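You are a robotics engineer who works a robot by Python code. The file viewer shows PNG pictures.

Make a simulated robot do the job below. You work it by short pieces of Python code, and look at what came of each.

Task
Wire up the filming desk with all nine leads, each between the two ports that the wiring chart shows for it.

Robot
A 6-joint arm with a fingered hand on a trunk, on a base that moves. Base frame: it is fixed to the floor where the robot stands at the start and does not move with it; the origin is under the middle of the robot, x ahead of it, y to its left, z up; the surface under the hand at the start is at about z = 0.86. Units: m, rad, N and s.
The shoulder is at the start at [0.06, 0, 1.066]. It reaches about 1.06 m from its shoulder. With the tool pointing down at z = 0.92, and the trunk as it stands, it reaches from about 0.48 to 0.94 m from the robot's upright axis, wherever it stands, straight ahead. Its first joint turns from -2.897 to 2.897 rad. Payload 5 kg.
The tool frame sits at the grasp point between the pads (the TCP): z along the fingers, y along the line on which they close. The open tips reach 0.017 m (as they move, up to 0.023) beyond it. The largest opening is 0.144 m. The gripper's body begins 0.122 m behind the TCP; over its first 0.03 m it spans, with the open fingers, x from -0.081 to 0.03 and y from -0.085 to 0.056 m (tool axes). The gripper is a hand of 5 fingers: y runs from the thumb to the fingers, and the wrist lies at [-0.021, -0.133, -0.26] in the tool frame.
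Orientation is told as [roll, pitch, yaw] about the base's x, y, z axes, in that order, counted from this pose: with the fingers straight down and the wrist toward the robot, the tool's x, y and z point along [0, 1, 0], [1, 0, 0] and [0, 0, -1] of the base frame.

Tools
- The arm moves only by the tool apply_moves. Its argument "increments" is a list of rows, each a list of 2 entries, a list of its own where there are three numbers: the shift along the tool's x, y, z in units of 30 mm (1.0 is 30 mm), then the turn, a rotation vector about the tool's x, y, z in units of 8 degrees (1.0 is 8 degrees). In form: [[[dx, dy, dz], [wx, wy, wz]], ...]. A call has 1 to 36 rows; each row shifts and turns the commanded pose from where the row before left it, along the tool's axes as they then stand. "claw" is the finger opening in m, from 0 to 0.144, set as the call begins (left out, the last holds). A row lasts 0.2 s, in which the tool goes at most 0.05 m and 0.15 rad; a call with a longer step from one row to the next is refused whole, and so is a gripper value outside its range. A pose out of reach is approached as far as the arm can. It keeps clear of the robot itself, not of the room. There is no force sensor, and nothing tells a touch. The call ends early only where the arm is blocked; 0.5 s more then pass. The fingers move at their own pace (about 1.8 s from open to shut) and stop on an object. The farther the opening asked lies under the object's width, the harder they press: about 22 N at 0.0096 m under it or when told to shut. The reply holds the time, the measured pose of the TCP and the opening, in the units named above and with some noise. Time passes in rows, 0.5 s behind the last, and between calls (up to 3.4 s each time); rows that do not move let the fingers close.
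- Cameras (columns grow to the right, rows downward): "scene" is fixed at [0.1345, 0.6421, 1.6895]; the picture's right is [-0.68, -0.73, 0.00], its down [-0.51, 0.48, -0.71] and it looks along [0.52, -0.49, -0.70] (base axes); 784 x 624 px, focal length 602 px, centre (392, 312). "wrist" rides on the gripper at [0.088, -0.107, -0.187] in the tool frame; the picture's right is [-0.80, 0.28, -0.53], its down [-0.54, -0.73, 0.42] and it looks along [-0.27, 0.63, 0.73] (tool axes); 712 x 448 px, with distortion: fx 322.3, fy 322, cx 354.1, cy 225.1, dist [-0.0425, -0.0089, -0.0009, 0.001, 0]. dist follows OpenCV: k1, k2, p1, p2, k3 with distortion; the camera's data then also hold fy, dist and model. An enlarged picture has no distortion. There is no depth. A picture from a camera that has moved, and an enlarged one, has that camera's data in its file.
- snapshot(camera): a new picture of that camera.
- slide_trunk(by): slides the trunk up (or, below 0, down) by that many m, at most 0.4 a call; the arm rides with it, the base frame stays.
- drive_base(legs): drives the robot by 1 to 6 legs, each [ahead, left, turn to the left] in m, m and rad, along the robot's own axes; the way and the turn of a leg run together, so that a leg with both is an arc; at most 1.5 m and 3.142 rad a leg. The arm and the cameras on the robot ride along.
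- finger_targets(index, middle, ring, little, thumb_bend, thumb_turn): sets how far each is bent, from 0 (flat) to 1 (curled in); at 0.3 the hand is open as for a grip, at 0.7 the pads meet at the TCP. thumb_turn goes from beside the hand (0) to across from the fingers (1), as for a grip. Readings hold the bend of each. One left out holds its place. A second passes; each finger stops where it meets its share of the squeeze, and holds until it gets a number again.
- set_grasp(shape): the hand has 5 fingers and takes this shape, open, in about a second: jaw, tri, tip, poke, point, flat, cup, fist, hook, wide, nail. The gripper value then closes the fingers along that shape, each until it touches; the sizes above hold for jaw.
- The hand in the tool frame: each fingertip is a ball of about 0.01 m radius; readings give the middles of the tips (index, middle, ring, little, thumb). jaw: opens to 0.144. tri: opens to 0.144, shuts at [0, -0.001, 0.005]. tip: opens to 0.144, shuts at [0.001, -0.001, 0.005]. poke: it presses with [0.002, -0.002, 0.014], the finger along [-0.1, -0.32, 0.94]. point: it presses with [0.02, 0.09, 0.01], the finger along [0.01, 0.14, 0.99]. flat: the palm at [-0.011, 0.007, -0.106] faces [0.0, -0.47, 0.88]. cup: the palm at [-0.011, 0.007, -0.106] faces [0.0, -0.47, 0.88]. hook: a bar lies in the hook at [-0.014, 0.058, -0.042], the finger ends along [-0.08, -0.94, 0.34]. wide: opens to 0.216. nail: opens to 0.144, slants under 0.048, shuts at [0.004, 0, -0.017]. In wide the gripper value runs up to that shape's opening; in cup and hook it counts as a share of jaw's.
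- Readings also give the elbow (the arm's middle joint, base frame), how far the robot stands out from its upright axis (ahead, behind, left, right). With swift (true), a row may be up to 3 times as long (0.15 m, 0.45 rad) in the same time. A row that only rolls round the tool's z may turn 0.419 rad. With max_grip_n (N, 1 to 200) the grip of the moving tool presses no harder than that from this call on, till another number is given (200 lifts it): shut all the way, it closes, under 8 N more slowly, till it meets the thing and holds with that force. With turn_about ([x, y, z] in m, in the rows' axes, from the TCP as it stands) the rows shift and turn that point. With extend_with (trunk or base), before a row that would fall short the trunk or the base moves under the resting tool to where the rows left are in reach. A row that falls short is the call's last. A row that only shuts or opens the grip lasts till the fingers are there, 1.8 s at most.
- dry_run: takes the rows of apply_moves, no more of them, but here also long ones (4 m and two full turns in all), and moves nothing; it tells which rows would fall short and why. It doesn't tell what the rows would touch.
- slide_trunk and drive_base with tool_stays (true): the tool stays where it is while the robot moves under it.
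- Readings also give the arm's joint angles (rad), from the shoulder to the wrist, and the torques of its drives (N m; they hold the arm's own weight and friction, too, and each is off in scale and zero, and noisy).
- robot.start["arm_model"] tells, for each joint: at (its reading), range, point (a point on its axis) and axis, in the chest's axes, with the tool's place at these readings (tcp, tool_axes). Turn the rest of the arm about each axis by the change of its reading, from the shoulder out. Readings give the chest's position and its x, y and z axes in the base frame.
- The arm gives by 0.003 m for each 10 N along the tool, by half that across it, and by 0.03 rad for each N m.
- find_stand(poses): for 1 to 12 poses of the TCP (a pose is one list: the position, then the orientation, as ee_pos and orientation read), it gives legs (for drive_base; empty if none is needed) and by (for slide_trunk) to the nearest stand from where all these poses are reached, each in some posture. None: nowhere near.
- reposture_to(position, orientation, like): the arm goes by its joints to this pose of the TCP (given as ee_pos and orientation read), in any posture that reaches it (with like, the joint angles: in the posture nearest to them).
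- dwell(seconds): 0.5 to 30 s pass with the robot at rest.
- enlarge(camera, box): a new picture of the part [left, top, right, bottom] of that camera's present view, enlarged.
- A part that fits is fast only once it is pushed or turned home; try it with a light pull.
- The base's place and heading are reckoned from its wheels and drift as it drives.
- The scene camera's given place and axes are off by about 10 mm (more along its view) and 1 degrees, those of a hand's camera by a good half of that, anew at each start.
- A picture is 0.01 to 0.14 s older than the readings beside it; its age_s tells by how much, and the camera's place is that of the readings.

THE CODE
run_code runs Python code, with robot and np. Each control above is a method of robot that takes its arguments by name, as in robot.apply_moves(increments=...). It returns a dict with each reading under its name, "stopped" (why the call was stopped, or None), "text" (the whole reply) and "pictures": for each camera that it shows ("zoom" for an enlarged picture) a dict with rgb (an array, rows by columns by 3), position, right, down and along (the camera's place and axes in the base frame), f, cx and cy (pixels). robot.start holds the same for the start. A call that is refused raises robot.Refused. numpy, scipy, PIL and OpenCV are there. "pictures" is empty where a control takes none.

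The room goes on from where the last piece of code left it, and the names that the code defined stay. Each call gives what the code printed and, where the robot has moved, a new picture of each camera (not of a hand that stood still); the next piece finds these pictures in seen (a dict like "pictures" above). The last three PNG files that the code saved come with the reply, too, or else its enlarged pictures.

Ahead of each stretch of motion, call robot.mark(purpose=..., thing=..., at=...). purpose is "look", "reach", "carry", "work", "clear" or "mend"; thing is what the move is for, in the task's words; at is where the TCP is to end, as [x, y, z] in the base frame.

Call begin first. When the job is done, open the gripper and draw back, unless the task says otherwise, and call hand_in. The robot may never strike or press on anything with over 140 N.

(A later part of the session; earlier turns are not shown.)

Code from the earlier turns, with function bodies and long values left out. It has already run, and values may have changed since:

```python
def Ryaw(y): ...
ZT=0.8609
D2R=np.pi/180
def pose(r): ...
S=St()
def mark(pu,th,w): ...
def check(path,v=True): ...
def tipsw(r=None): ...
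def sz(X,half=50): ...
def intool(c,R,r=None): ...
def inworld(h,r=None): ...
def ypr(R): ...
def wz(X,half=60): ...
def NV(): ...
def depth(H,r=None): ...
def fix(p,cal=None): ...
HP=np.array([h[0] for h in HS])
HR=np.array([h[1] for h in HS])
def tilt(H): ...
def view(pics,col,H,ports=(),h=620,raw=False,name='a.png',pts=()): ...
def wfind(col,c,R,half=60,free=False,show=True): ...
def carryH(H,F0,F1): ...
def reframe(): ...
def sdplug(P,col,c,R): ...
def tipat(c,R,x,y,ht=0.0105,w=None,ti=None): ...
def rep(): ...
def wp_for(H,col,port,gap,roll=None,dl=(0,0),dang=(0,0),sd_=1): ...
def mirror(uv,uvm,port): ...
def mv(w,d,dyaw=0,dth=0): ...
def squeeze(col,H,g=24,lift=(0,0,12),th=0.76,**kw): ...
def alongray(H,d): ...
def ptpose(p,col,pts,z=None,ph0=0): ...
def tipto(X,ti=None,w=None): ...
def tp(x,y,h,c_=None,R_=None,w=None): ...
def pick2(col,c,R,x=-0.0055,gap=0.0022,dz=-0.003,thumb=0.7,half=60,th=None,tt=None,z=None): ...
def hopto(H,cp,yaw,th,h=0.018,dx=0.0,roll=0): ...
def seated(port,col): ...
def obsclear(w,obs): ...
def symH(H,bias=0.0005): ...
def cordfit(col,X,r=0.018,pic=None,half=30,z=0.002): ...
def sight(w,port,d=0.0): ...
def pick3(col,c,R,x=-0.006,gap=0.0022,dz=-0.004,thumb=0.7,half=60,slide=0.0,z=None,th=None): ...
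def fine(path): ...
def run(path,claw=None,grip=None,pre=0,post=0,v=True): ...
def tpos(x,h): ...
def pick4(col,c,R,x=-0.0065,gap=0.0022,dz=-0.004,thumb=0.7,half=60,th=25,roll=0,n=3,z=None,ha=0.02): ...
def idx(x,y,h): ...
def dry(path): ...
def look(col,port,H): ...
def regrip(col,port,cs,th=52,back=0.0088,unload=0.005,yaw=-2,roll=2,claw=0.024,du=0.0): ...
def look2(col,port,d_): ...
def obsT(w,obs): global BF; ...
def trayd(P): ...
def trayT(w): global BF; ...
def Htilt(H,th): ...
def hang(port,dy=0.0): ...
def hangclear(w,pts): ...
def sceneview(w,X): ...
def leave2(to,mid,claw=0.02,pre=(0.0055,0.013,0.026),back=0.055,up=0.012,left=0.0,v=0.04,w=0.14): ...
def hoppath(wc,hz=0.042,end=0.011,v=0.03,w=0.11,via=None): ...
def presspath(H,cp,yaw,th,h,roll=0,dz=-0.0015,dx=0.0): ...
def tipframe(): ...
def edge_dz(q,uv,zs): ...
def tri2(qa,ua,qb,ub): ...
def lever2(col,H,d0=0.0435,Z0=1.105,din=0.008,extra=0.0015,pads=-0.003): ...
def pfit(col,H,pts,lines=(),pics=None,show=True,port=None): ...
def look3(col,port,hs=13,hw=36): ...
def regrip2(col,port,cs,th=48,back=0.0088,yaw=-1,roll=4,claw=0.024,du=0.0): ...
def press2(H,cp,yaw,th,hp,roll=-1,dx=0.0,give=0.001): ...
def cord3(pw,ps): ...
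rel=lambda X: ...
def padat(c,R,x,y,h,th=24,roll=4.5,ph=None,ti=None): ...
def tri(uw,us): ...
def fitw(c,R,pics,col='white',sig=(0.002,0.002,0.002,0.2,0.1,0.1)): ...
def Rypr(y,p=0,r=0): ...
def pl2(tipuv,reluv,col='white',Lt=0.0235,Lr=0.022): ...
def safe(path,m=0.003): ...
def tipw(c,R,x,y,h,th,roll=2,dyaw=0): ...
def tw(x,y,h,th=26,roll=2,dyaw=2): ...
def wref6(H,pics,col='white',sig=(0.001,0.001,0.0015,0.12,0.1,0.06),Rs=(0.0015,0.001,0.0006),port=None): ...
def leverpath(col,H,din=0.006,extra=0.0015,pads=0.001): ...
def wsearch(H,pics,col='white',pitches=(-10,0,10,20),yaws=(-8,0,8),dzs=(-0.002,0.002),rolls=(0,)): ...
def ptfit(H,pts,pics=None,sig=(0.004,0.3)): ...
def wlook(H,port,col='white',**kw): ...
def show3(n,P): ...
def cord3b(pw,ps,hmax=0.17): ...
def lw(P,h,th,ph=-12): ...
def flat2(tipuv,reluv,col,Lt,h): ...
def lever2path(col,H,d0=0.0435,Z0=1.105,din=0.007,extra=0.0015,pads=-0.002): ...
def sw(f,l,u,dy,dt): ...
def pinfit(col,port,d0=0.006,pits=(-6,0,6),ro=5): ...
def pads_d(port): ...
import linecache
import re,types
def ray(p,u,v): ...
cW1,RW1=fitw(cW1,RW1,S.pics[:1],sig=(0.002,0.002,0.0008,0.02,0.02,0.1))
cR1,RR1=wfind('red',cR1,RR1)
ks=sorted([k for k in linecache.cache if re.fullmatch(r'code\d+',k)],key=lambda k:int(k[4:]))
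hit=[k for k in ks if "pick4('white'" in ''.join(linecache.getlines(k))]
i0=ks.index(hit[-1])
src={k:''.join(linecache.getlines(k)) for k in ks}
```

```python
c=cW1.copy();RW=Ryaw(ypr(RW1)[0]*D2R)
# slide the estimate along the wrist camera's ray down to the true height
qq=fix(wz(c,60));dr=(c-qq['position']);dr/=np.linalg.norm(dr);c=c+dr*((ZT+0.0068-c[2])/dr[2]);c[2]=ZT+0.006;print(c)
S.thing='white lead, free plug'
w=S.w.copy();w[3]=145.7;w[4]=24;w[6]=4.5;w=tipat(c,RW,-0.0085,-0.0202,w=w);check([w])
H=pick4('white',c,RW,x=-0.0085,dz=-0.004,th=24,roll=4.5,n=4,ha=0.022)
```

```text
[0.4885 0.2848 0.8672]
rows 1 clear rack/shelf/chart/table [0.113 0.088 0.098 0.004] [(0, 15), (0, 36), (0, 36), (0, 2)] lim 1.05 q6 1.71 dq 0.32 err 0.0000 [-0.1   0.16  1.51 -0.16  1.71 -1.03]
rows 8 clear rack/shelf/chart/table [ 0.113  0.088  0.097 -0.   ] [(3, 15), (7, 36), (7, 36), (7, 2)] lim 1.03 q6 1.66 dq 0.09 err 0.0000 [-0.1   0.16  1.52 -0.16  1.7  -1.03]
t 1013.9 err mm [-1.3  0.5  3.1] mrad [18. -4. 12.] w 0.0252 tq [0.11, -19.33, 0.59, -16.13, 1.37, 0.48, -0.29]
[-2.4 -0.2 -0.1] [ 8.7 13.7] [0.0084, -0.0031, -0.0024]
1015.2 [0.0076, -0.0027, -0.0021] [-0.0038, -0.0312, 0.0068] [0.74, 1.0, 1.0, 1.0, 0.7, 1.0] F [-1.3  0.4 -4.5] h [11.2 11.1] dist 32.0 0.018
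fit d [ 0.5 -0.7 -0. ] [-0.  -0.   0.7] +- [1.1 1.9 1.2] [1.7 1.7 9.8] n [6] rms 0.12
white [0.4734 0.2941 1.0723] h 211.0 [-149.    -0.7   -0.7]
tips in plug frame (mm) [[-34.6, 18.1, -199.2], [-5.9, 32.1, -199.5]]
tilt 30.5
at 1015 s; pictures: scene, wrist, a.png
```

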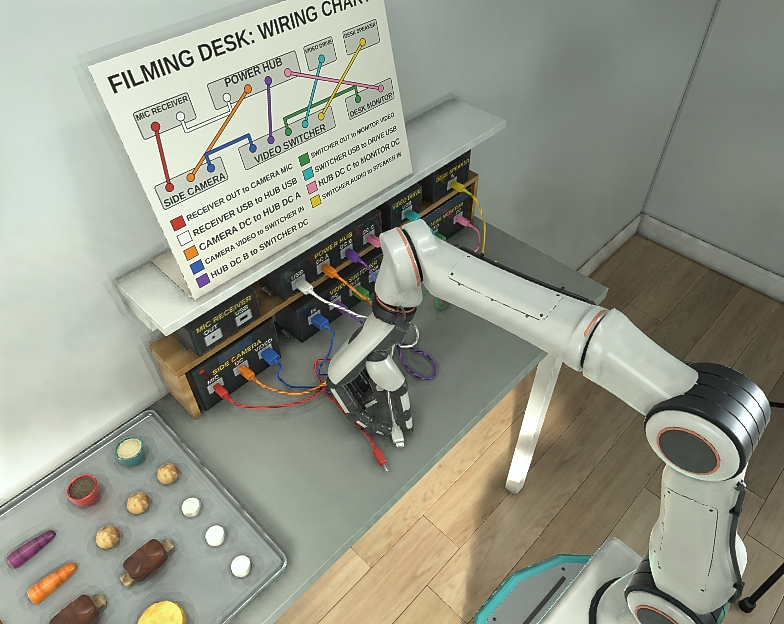

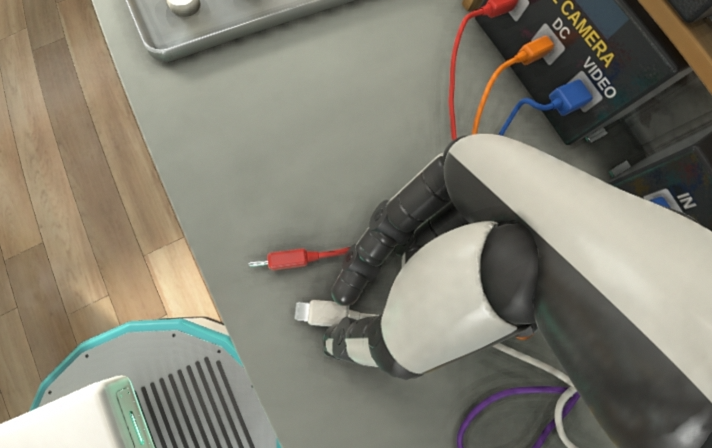

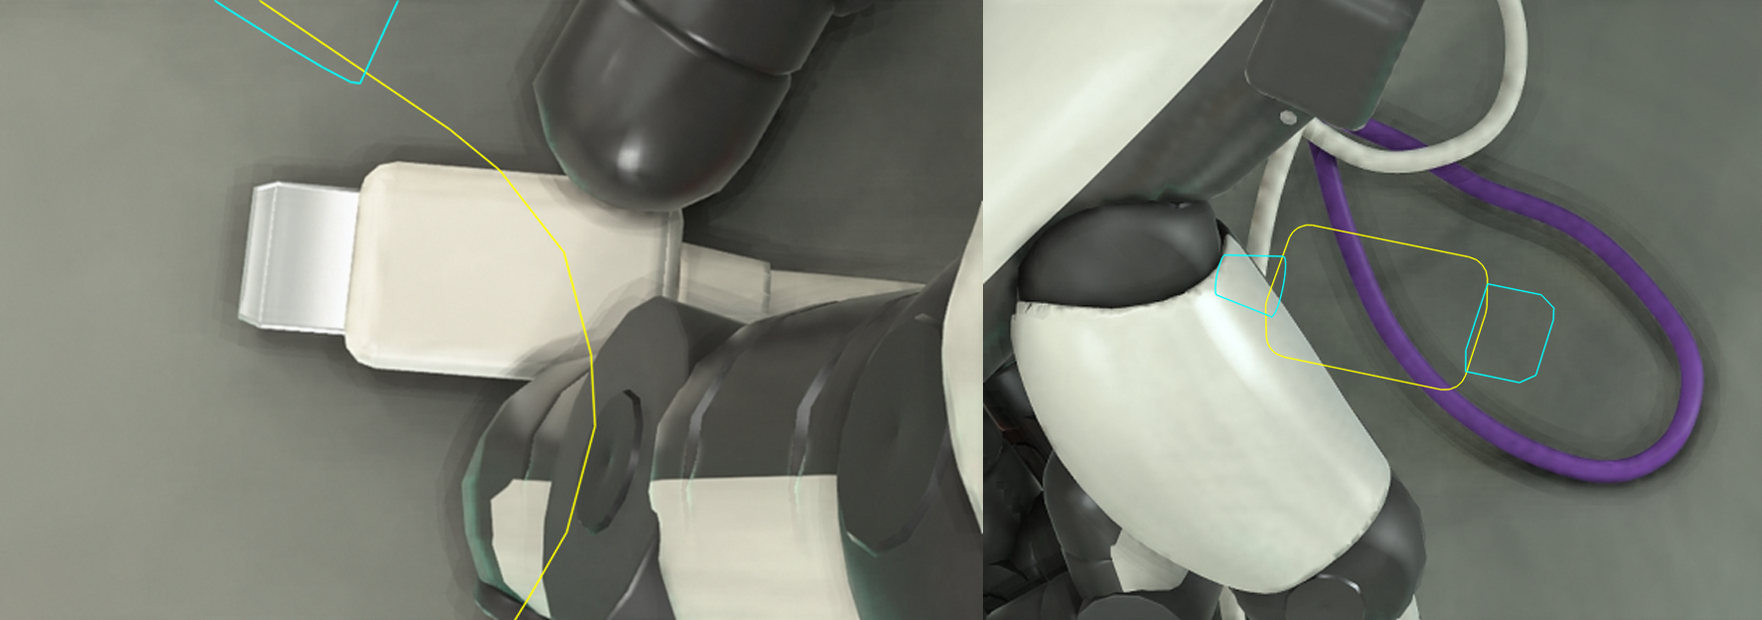

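```python
c0=np.array([0.4885,0.2848,ZT+0.007]);pics=[wz(c0,60),sz(c0,24)];view(pics,'white',intool(c0,RW),raw=True)
print(S.last['fingertips'],(1000*(tipsw()[[0,4]]-[0,0,ZT])).round(1))
```

```text
[[0.0076, -0.0027, -0.0021], [-0.0134, -0.01, -0.0819], [-0.0349, -0.014, -0.0881], [-0.052, -0.0137, -0.0954], [-0.0038, -0.0312, 0.0068]] [[509.1 297.3  11.2]
 [491.7 270.5  11.1]]
at 1015 s; pictures: a.png
```

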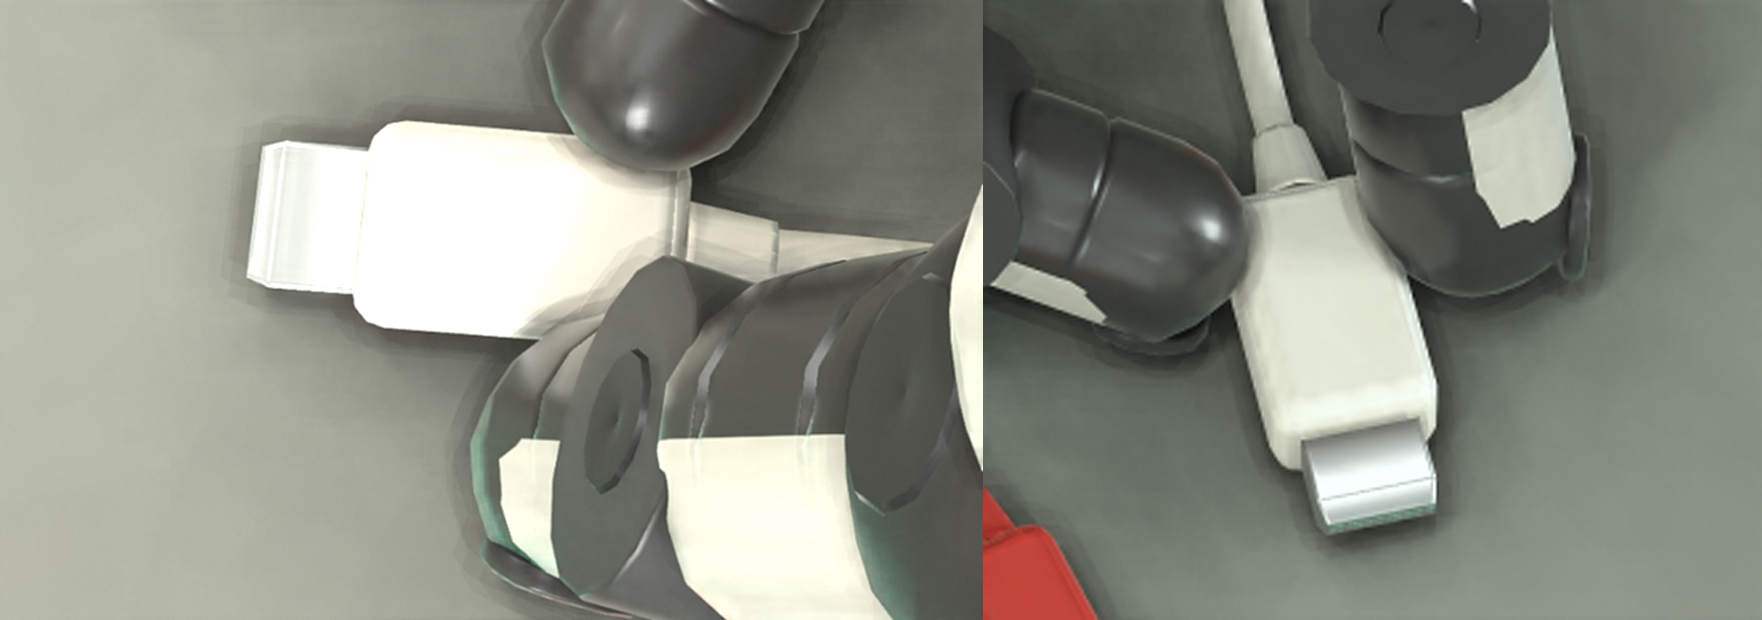

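```python
c,R=pl2(((262,214),(1380,513)),((778,252),(1278,130)))
c,R=fitw(c,R,S.pics[:1],sig=(0.0007,0.0007,0.0007,0.1,0.03,0.05));H=intool(c,R);print(c,'h %.1f'%(1000*(c[2]-ZT)),ypr(R),tilt(H));depth(H);view(S.pics,'white',H)
```

```text
c [0.493  0.2884 0.8678] h 6.5 [149.6   1.6   0. ] len 44.6 e 0.9 1.1
fit d [ 0.1 -0.8  0.1] [ 1.5  0.1 -0.2] +- [0.2 0.3 0.7] [5.  1.7 0.7] n [61, 82] rms 0.1
[0.4933 0.2891 0.8679] h 6.7 [149.5   1.8   1.4] 26.352341434016964
tips in plug frame (mm) [[-9.6, -15.0, 4.6], [-8.2, 16.9, 3.8]]
at 1015 s; pictures: a.png
```

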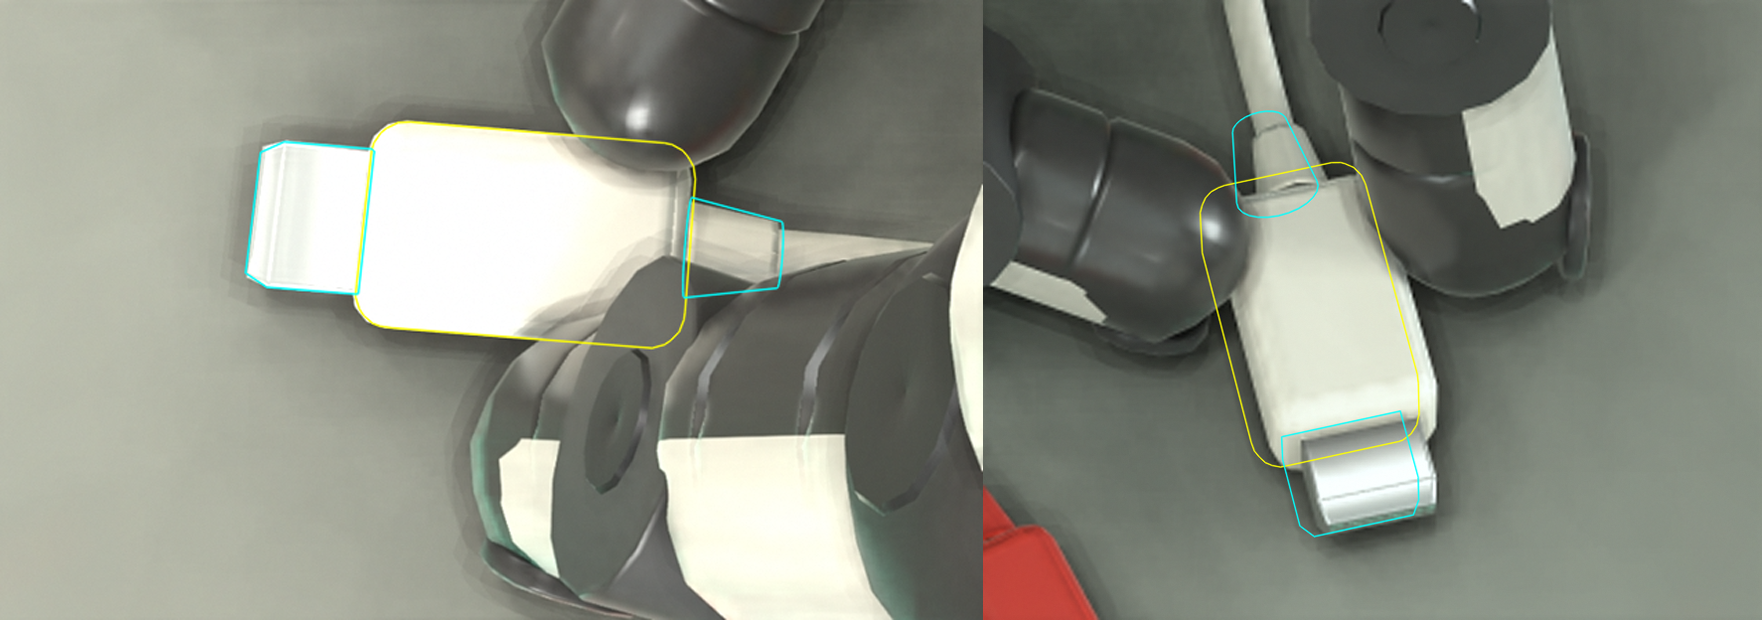

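```python
cR1,RR1=wfind('red',cR1,RR1,show=False)
reframe();print(S.w)
yaw=ypr(RR1)[0]%360-3
wc=hopto(H,cR1,yaw,33,h=0.0215,roll=1,dx=-0.002);print(wc)
path=hoppath(wc,hz=0.040,end=0.010,v=0.022);safe(path[1:]);assert dry(path)
mark('carry','white lead, free plug',wc);F0_=S.last['fingertips'];r=run(path);rep()
H=carryH(H,F0_,r['fingertips']);c,R=inworld(H);pics=[wz(c,70),sz(c,34)];S.pics=pics
view(pics,'white',H)
```

```text
fit d [ 0.2 -0.  -0.3] [-0.1  0.1  0.3] +- [0.2 0.2 1.2] [1.  1.1 0.3] n [126, 82] rms 0.04
red [0.4828 0.3364 0.8679] h 6.7 [162.9   0.3   0. ]
tips in plug frame [[-36.7, 29.6, 4.4], [-27.9, 60.4, 4.3]]
[  0.5009   0.2834   0.8663 146.4111  24.6077   1.       0.7029]
[  0.4847   0.3357   0.8827 157.1865  33.       1.       1.    ]
rows 8 clear rack/shelf/chart/table [0.11  0.055 0.064 0.007] [(7, 37), (7, 36), (7, 36), (0, 9)] lim 0.88 q6 1.72 dq 0.06 err 0.0000 [-0.19  0.28  1.34 -0.22  1.99 -1.19]
dry: every row is in reach
t 1017.4 err mm [-2.6  0.   2.6] mrad [13. -1.  9.] w 0.0181 tq [0.11, -22.5, 0.77, -16.75, 1.9, 1.02, -0.22]
1017.4 [0.0085, -0.0003, -0.001] [-0.0082, -0.0289, 0.0067] [0.73, 1.0, 1.0, 1.0, 0.7, 1.0] F [-3.1 -0.5  4.1] h [32.4 31.3] dist 34.0 0.0181
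at 1017 s; pictures: scene, wrist, a.png
```

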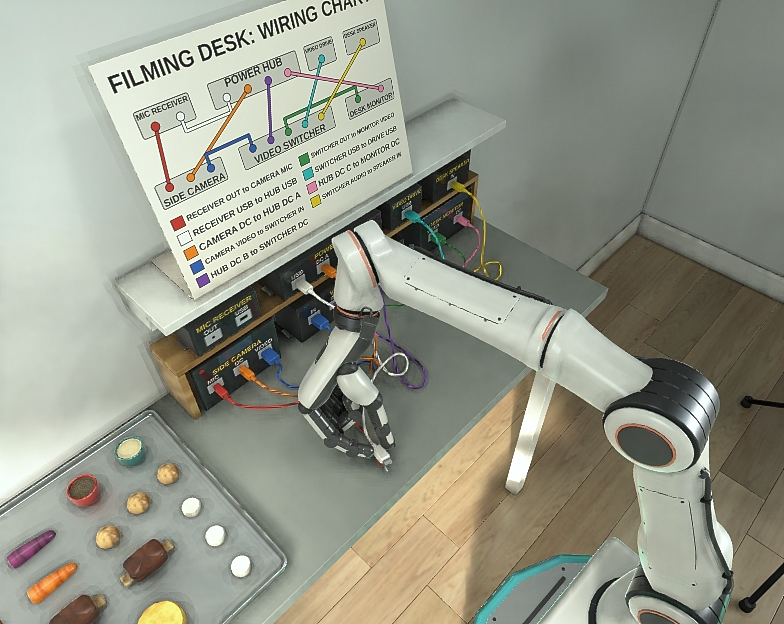

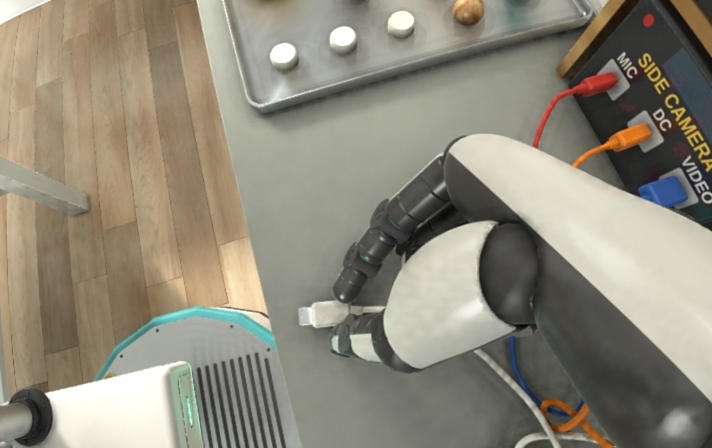

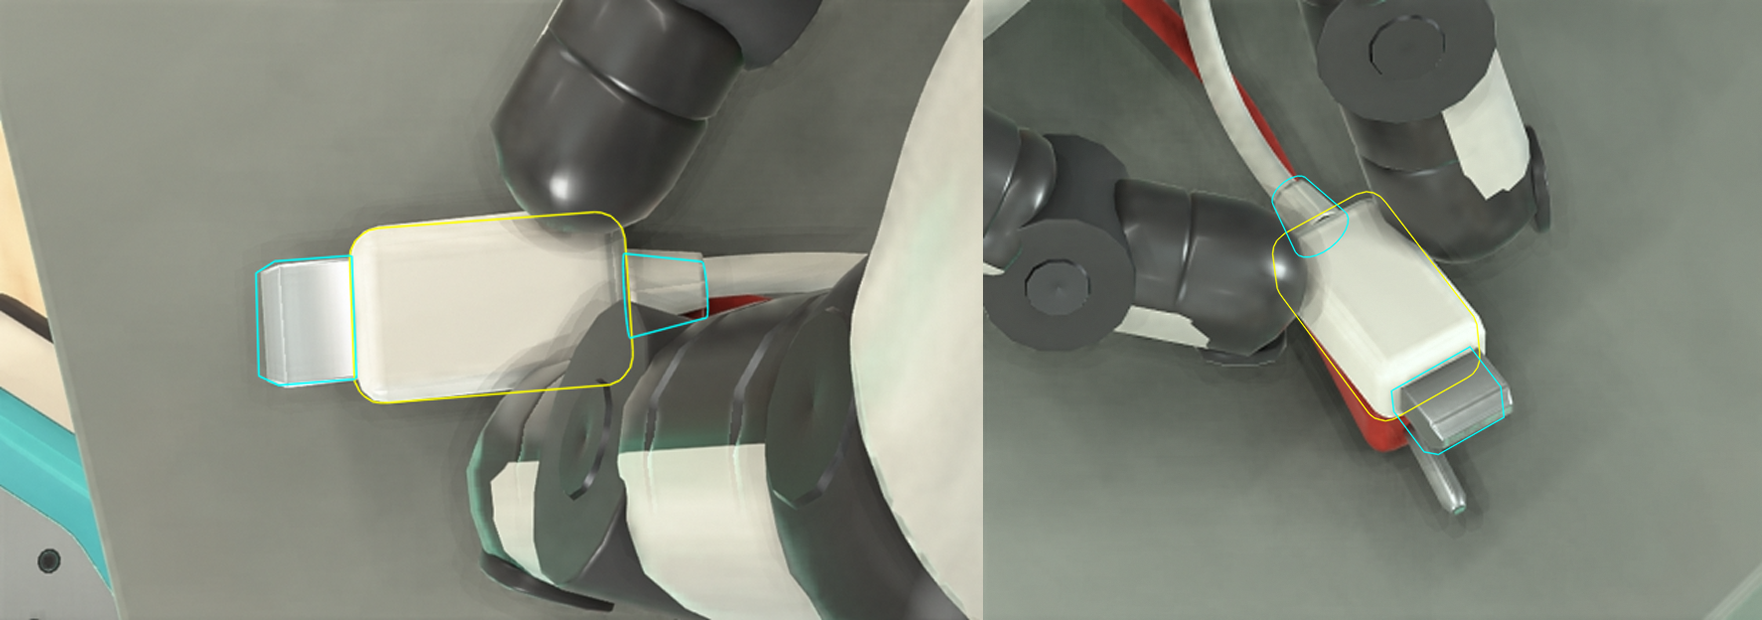

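```python
H=wref6(H,pics[:1],sig=(0.0007,0.0007,0.001,0.1,0.08,0.06))
path=press2(H,cR1,yaw,34,0.0155,roll=1,dx=-0.002);safe(path);print(np.array(path).round(4))
mark('work','white lead, free plug',path[-1]);S.h0=S.last;F0_=S.last['fingertips']
r=run(path,grip=6);rep()
H=carryH(H,F0_,r['fingertips']);c,R=inworld(H);c[2]=ZT+0.019;R=Rypr(ypr(R)[0],-2,0);pics=[wz(c,70),sz(c,30)];view(pics,'white',intool(c,R))
```

```text
fit d [-0.4 -0.3  0.2] [0.6 1.8 1.7] +- [0.2 0.3 0.9] [5.  3.7 0.7] n [64, 82] rms 0.1
[0.4757 0.3391 0.89  ] h 28.8 [170.7  -4.5  -0.1] tilt 28.7
tips in plug frame (mm) [[-9.9, -15.4, 4.3], [-7.3, 18.5, 3.1]]
err [-2.5 -0.1  2.5] down 17.3
rows 4 clear rack/shelf/chart/table [0.119 0.065 0.075 0.002] [(0, 17), (0, 36), (0, 36), (3, 9)] lim 0.95 q6 1.82 dq 0.15 err 0.0000 [-0.18  0.22  1.45 -0.17  1.82 -0.97]
[[  0.487    0.336    0.8891 159.5835  34.4568   1.       0.1786]
 [  0.4872   0.3358   0.8828 155.502   34.       1.       1.    ]
 [  0.4872   0.3358   0.8767 155.502   34.       1.       1.    ]
 [  0.4872   0.3358   0.8733 155.502   34.       1.       1.    ]]
t 1018.7 err mm [-1.6 -0.8  3.8] mrad [15. -3.  7.] w 0.0146 tq [-0.41, -20.29, 0.89, -15.89, 1.42, 0.24, -0.21]
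1018.7 [0.0075, 0.0009, -0.0014] [-0.0028, -0.0266, 0.0066] [0.73, 1.0, 1.0, 1.0, 0.7, 1.0] F [ 1.5  0.6 -4.5] h [15.  16.9] dist 30.4 0.0146
at 1019 s; pictures: scene, wrist, a.png
```

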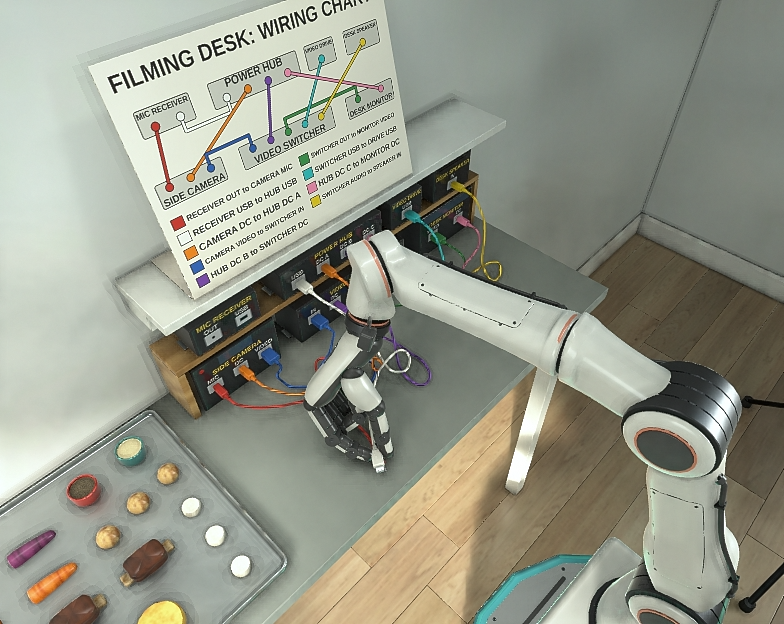

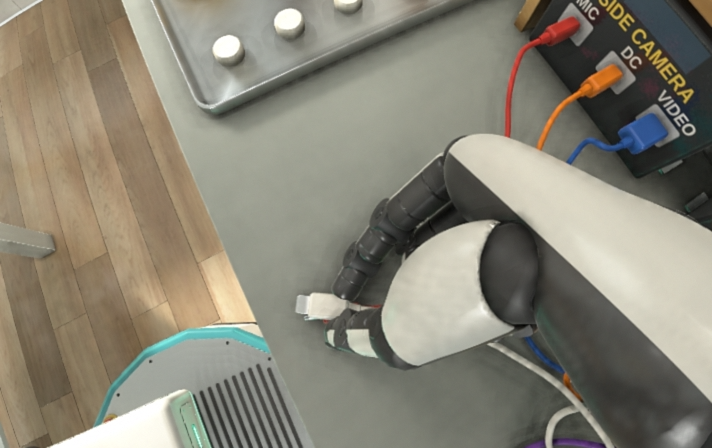

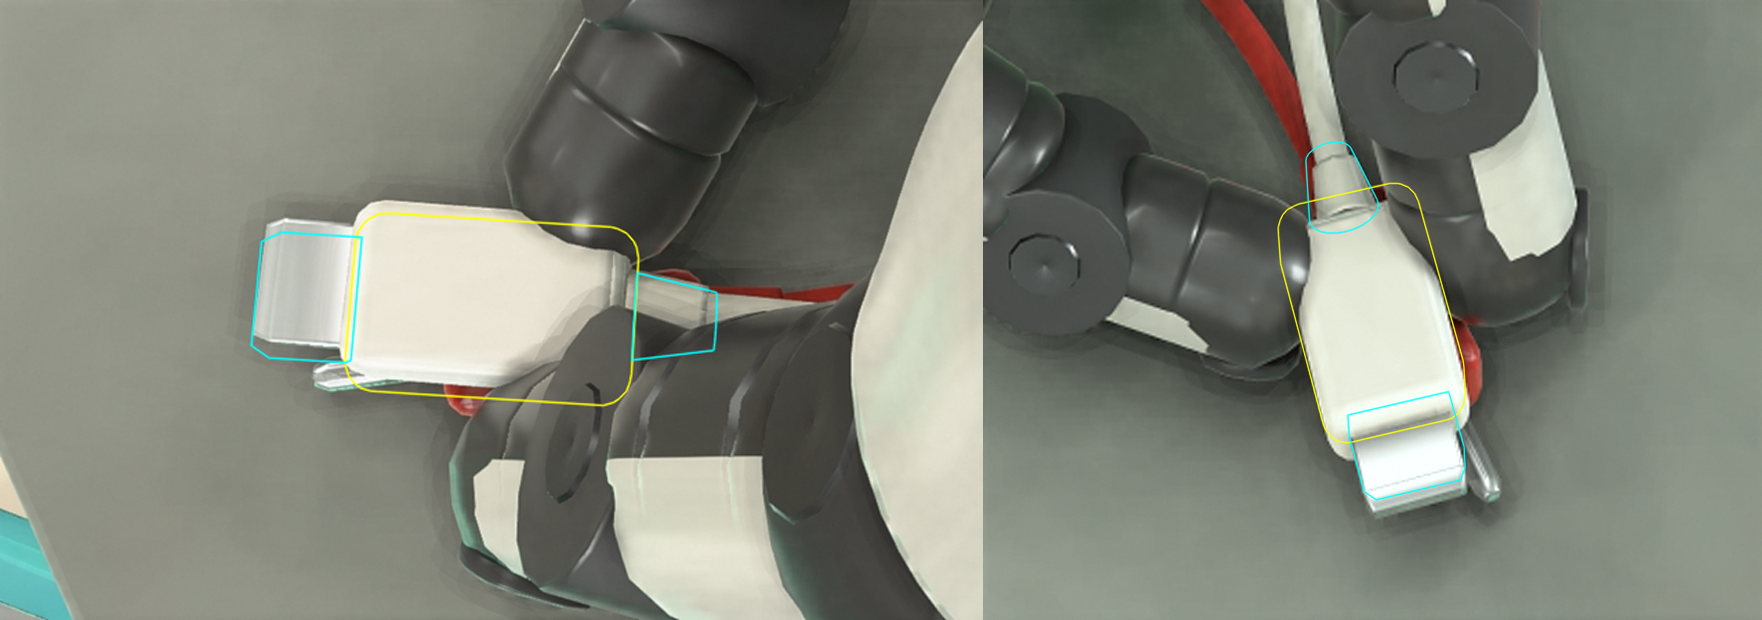

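```python
Hq=intool(c,R)
c,R=pl2(((262,281),(1418,504)),((712,312),(1330,160)))
c,R=fitw(c,R,S.pics[:1],sig=(0.0007,0.0007,0.0007,0.2,0.06,0.05));H=intool(c,R);print(c,'h %.1f'%(1000*(c[2]-ZT)),ypr(R),tilt(H));depth(H)
A,e_=tri((315,376),(1495,497));print('red tip',A,1000*(A[2]-ZT),e_,cR1+RR1[:,0]*0.0275)
pics=[wz(c,48),sz(c,20)];view(pics,'white',H,raw=True)
p_,R_=pose(S.last);Pk=p_+HP@R_.T
print([(i,round(1000*(Pk[i,2]-ZT-HR[i]))) for i in(0,1,2,9,11,13,15)])
```

```text
c [0.4785 0.3438 0.8785] h 17.2 [150.6   2.4   0. ] len 45.6 e 0.5 0.5
fit d [ 0.1 -0.3  0.2] [ 1.6  0.5 -0.7] +- [0.3 0.3 0.7] [6.6 2.7 0.6] n [71, 78] rms 0.1
[0.4786 0.3441 0.8786] h 17.4 [149.9   2.9   1.5] 37.067247305141564
tips in plug frame (mm) [[-10.1, -13.3, -2.5], [-8.5, 17.1, -1.4]]
red tip [0.4572 0.3446 0.8666] 5.33499700489104 0.7938171796482139 [0.4566 0.3445 0.8678]
[(0, 6), (1, 5), (2, 12), (9, 6), (11, 7), (13, 14), (15, 31)]
at 1019 s; pictures: a.png
```

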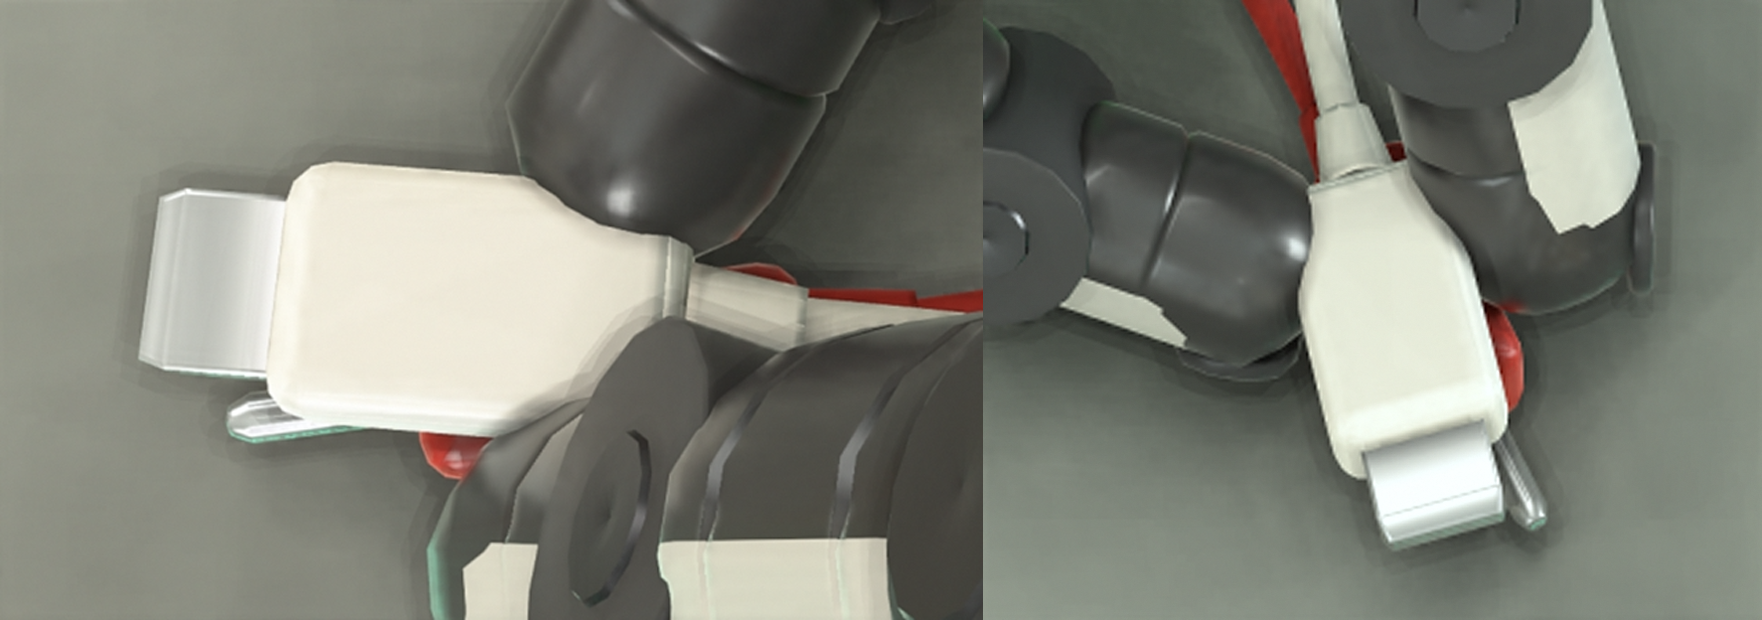

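```python
w0=S.w.copy();F0_=S.last['fingertips']
wa=mv(w0,[14,-40,24],dyaw=-22,dth=-2)
mark('carry','white lead, free plug',wa)
run([mv(w0,[0,0,3]),mv(w0,[0,0,7])],v=False)
path=[mv(w0,[0,0,12]),mv(w0,[2,-5,20],dyaw=-3),mv(w0,[6,-16,24],dyaw=-9,dth=-1),mv(w0,[11,-30,24],dyaw=-16,dth=-2),wa];safe(path)
r=run(path,grip=12);rep()
H=carryH(H,F0_,r['fingertips']);c,R=inworld(H);pics=[wz(c,60),sz(c,26)]
H=wsearch(H,pics[:1],pitches=(-4,4),yaws=(0,8),dzs=(0,0.003));view(pics,'white',H)
```

```text
rows 5 clear rack/shelf/chart/table [0.121 0.072 0.081 0.014] [(1, 15), (0, 36), (0, 36), (0, 9)] lim 1.00 q6 1.70 dq 0.10 err 0.0000 [-0.07  0.1   1.53 -0.14  1.7  -0.66]
t 1021.4 err mm [-1.5 -1.4  3.5] mrad [17. -3. 10.] w 0.0123 tq [-0.45, -18.93, 0.69, -17.72, 1.32, 0.37, -0.2]
1021.4 [0.0097, 0.0074, 0.0021] [-0.0011, -0.0168, 0.0057] [0.71, 1.0, 1.0, 1.0, 0.7, 1.0] F [ 2.5 -0.1 -2.9] h [33.8 37.6] dist 26.7 0.0123
0.73 [134.    9.3  12.2] tilt 41.9 tips in plug frame (mm) [[-9.3, -11.9, 0.8], [-8.9, 14.7, -1.1]]
0.73 [133.9   9.6  10.4] tilt 42.2 tips in plug frame (mm) [[-8.6, -12.5, -1.9], [-8.2, 14.3, -2.9]]
0.70 [133.8   1.9  11.6] tilt 34.5 tips in plug frame (mm) [[-8.8, -11.9, 1.3], [-7.9, 14.8, -0.4]]
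0.67 [133.8   3.1   9.4] tilt 35.7 tips in plug frame (mm) [[-8.2, -12.4, -2.0], [-7.5, 14.3, -2.5]]
0.18 [139.4  -0.3   4. ] tilt 32.3 tips in plug frame (mm) [[-10.2, -14.2, 0.8], [-6.7, 12.3, 2.7]]
at 1021 s; pictures: scene, wrist, a.png
```

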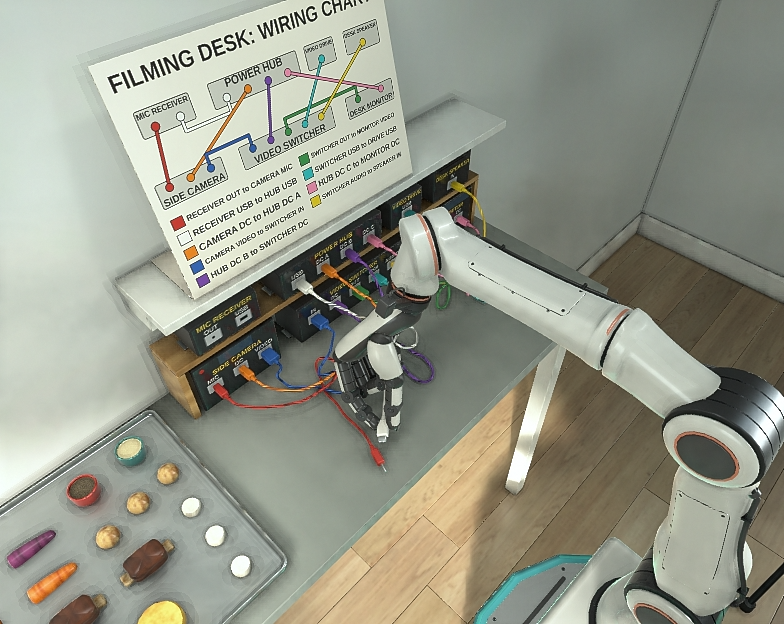

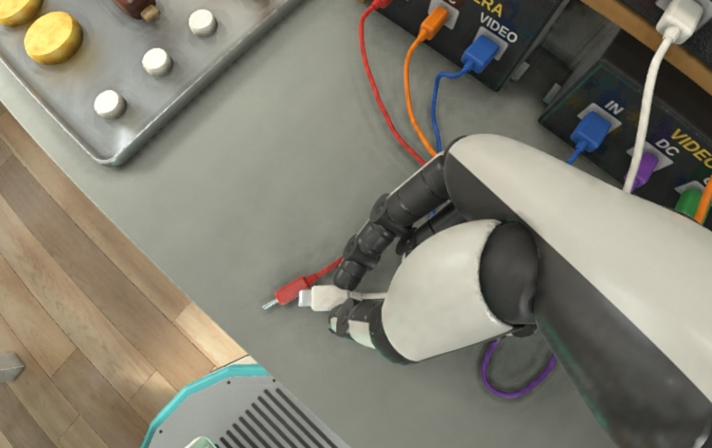

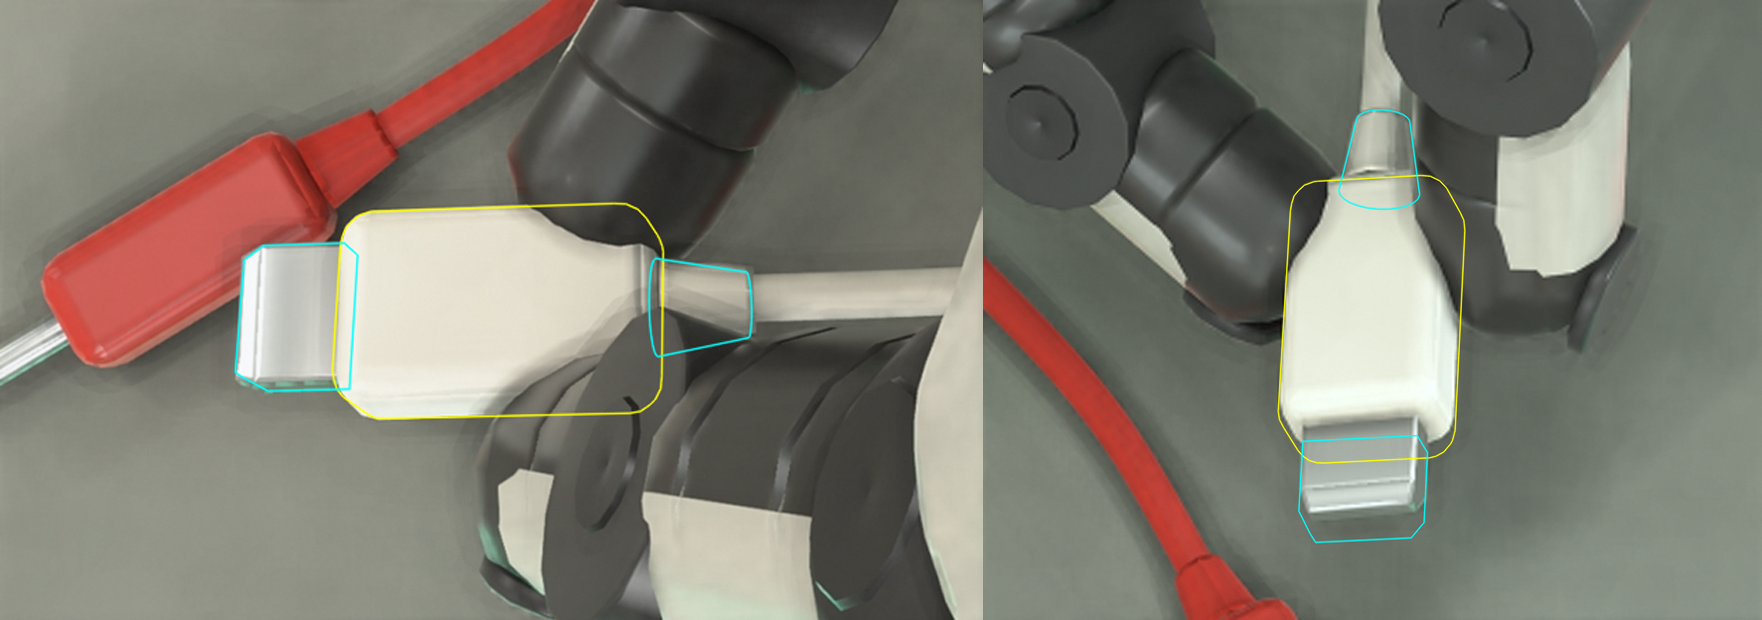

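```python
for h in S.hist:
    if 880<h['t']<945 or h['t']>1012:
        F=np.array(h['fingertips']);print(h['t'],h['shape'],h['gripper_width'],round(1000*np.linalg.norm(F[0]-F[4]),1),F[0].tolist(),F[4].tolist(),np.round(h['ee_pos'],3).tolist())
```

```text
880.8 fingers 0.028 41.6 [0.0081, -0.0035, -0.0028] [-0.003, -0.043, 0.0043] [0.554, 0.236, 0.869]
881.9 fingers 0.028 41.6 [0.0081, -0.0035, -0.0028] [-0.003, -0.043, 0.0043] [0.535, 0.234, 0.893]
883.7 tip 0.0296 49.6 [0.0001, 0.0232, 0.0048] [-0.0003, -0.0264, 0.0044] [0.497, 0.224, 0.893]
885.5 tip 0.0278 35.4 [0.0011, 0.0166, 0.0048] [0.0019, -0.0187, 0.0022] [0.527, 0.232, 0.876]
888.1 tip 0.0393 61.1 [0.0006, 0.0279, 0.006] [0.0039, -0.0331, 0.0042] [0.538, 0.233, 0.879]
889.4 tip 0.009 35.6 [0.0012, 0.013, 0.0071] [0.0019, -0.0225, 0.005] [0.54, 0.238, 0.878]
892.7 tip 0.0091 32.7 [0.0017, 0.012, 0.0058] [0.0014, -0.0207, 0.0042] [0.553, 0.272, 0.897]
894.1 tip 0.0077 29.3 [0.0019, 0.0105, 0.0064] [0.0, -0.0187, 0.0042] [0.551, 0.272, 0.879]
894.9 tip 0.0047 28.5 [0.0019, 0.0105, 0.0064] [-0.0003, -0.0179, 0.0047] [0.554, 0.273, 0.885]
895.8 tip 0.0007 26.1 [0.0035, 0.0094, 0.0065] [-0.0009, -0.0163, 0.0048] [0.551, 0.273, 0.902]
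900.7 tip 0.0006 27.7 [0.0035, 0.0094, 0.0065] [0.0003, -0.018, 0.0046] [0.694, 0.259, 0.959]
902.7 tip 0.0 26.6 [0.0021, 0.0088, 0.0072] [-0.001, -0.0175, 0.0053] [0.716, 0.259, 0.976]
904.4 tip 0.0 26.0 [0.0021, 0.0088, 0.0072] [-0.0005, -0.017, 0.0048] [0.692, 0.259, 1.012]
905.7 tip 0.0 26.0 [0.0021, 0.0088, 0.0072] [-0.0005, -0.017, 0.0048] [0.708, 0.261, 1.01]
906.2 tip 0.0 26.0 [0.0021, 0.0088, 0.0072] [-0.0005, -0.017, 0.0048] [0.708, 0.262, 1.011]
907.5 tip 0.0 25.3 [0.0023, 0.0085, 0.0054] [-0.0027, -0.0163, 0.0056] [0.712, 0.262, 1.011]
909.1 tip 0.0 24.3 [0.0032, 0.0084, 0.007] [-0.0041, -0.0146, 0.0041] [0.716, 0.258, 1.01]
910.1 tip 0.0 26.2 [0.0025, 0.0088, 0.0069] [0.0024, -0.0174, 0.0059] [0.707, 0.26, 1.009]
911.5 tip 0.0 26.6 [0.0024, 0.008, 0.0068] [-0.001, -0.0183, 0.0051] [0.71, 0.262, 1.01]
912.5 tip 0.0 26.8 [0.002, 0.0083, 0.0063] [-0.001, -0.0183, 0.0051] [0.708, 0.261, 1.011]
913.2 tip 0.0 26.8 [0.002, 0.0083, 0.0063] [-0.001, -0.0183, 0.0051] [0.711, 0.259, 1.008]
914.3 tip 0.0 26.2 [0.0029, 0.0076, 0.0065] [-0.001, -0.0183, 0.0051] [0.714, 0.26, 1.01]
915.2 tip 0.0 25.0 [0.0029, 0.0076, 0.0065] [-0.0028, -0.0166, 0.0041] [0.716, 0.26, 1.012]
916.2 tip 0.0005 23.7 [0.0029, 0.0076, 0.0065] [-0.0013, -0.0156, 0.0039] [0.721, 0.262, 1.01]
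917.1 tip 0.0006 23.7 [0.0029, 0.0076, 0.0065] [-0.0013, -0.0156, 0.0039] [0.723, 0.262, 1.01]
918.2 tip 0.0006 25.0 [0.0042, 0.0086, 0.0065] [-0.0013, -0.0156, 0.0039] [0.722, 0.262, 1.009]
918.9 tip 0.0006 25.3 [0.0033, 0.009, 0.0079] [-0.0013, -0.0156, 0.0039] [0.722, 0.261, 1.009]
920.5 tip 0.0254 46.8 [0.0014, 0.023, 0.0058] [0.0001, -0.0238, 0.0047] [0.66, 0.255, 1.024]
922.4 tip 0.0254 46.8 [0.0014, 0.023, 0.0058] [0.0001, -0.0238, 0.0047] [0.593, 0.204, 0.991]
924.1 tip 0.0173 39.0 [0.0006, 0.0186, 0.0064] [0.0003, -0.0203, 0.0038] [0.637, 0.222, 0.889]
924.9 tip 0.0 24.3 [0.0016, 0.0106, 0.0069] [-0.0003, -0.0135, 0.0049] [0.638, 0.22, 0.889]
928.1 tip 0.0 20.4 [0.002, 0.0065, 0.0057] [0.0007, -0.0138, 0.0051] [0.56, 0.282, 0.925]
931.4 tip 0.0 19.3 [0.002, 0.0065, 0.0057] [0.0013, -0.0128, 0.0049] [0.584, 0.306, 1.001]
934.7 tip 0.0 19.3 [0.002, 0.0065, 0.0057] [0.0013, -0.0128, 0.0049] [0.611, 0.284, 0.997]
936.4 tip 0.0 19.3 [0.002, 0.0065, 0.0057] [0.0013, -0.0128, 0.0049] [0.622, 0.211, 1.005]
937.4 tip 0.0 19.3 [0.002, 0.0065, 0.0057] [0.0013, -0.0128, 0.0049] [0.61, 0.158, 1.06]
941.5 tip 0.0 19.3 [0.002, 0.0065, 0.0057] [0.0013, -0.0128, 0.0049] [0.529, 0.426, 0.997]
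1013.9 fingers 0.0252 40.5 [0.0084, -0.0031, -0.0024] [-0.0024, -0.0414, 0.0051] [0.513, 0.293, 0.864]
1015.2 fingers 0.018 32.0 [0.0076, -0.0027, -0.0021] [-0.0038, -0.0312, 0.0068] [0.514, 0.293, 0.867]
1017.4 fingers 0.0181 34.0 [0.0085, -0.0003, -0.001] [-0.0082, -0.0289, 0.0067] [0.493, 0.347, 0.889]
1018.7 fingers 0.0146 30.4 [0.0075, 0.0009, -0.0014] [-0.0028, -0.0266, 0.0066] [0.496, 0.344, 0.873]
1019.7 fingers 0.0134 28.2 [0.0091, 0.0036, -0.0001] [-0.0032, -0.0209, 0.0065] [0.496, 0.344, 0.878]
1021.4 fingers 0.0123 26.7 [0.0097, 0.0074, 0.0021] [-0.0011, -0.0168, 0.0057] [0.513, 0.299, 0.896]
at 1021 s; pictures: none, as the robot has not moved
```

```python
w0=S.w.copy();F0_=S.last['fingertips']
path=[mv(w0,[0,0,2]),mv(w0,[1,0,6],dyaw=-2),mv(w0,[3,1,14],dyaw=-5),mv(w0,[6,3,24],dyaw=-9)];safe(path)
mark('carry','white lead, free plug',path[-1]);r=run(path,claw=0,grip=18);rep()
H=carryH(H,F0_,r['fingertips']);c,R=inworld(H);pics=[wz(c,55),sz(c,24)]
H=wsearch(H,pics[:1],pitches=(-10,-3,4),yaws=(0,6),dzs=(0,));view(pics,'white',H)
```

```text
rows 4 clear rack/shelf/chart/table [0.126 0.111 0.12  0.03 ] [(3, 4), (0, 37), (0, 36), (0, 9)] lim 1.04 q6 1.69 dq 0.08 err 0.0000 [-0.07  0.07  1.5  -0.16  1.69 -0.49]
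t 1022.6 err mm [-2.3  0.5  3.1] mrad [13. -5. 11.] w 0.0099 tq [-0.76, -18.58, 0.25, -17.39, 1.27, 0.13, -0.32]
1022.6 [0.0008, 0.0163, 0.0051] [-0.0005, -0.0098, 0.0043] [0.66, 1.0, 1.0, 1.0, 0.7, 1.0] F [ 3.4  0.2 -3.9] h [47.8 59.5] dist 26.1 0.0099
0.64 [120.4  14.1  32.7] tilt 46.6 tips in plug frame (mm) [[-10.2, -12.1, -1.0], [-8.1, 13.9, -2.8]]
0.64 [120.2  16.2  31.6] tilt 48.7 tips in plug frame (mm) [[-10.3, -12.1, -1.2], [-8.8, 13.9, -2.5]]
0.62 [120.3  10.   33.7] tilt 42.5 tips in plug frame (mm) [[-10.1, -12.1, -0.6], [-7.1, 13.8, -3.0]]
0.58 [120.2   5.7  34.2] tilt 38.2 tips in plug frame (mm) [[-10.0, -12.1, -0.3], [-6.3, 13.6, -3.1]]
0.43 [111.7  14.3  30.8] tilt 47.1 tips in plug frame (mm) [[-8.9, -13.2, 1.8], [-10.3, 12.9, -0.1]]
at 1023 s; pictures: scene, wrist, a.png
```

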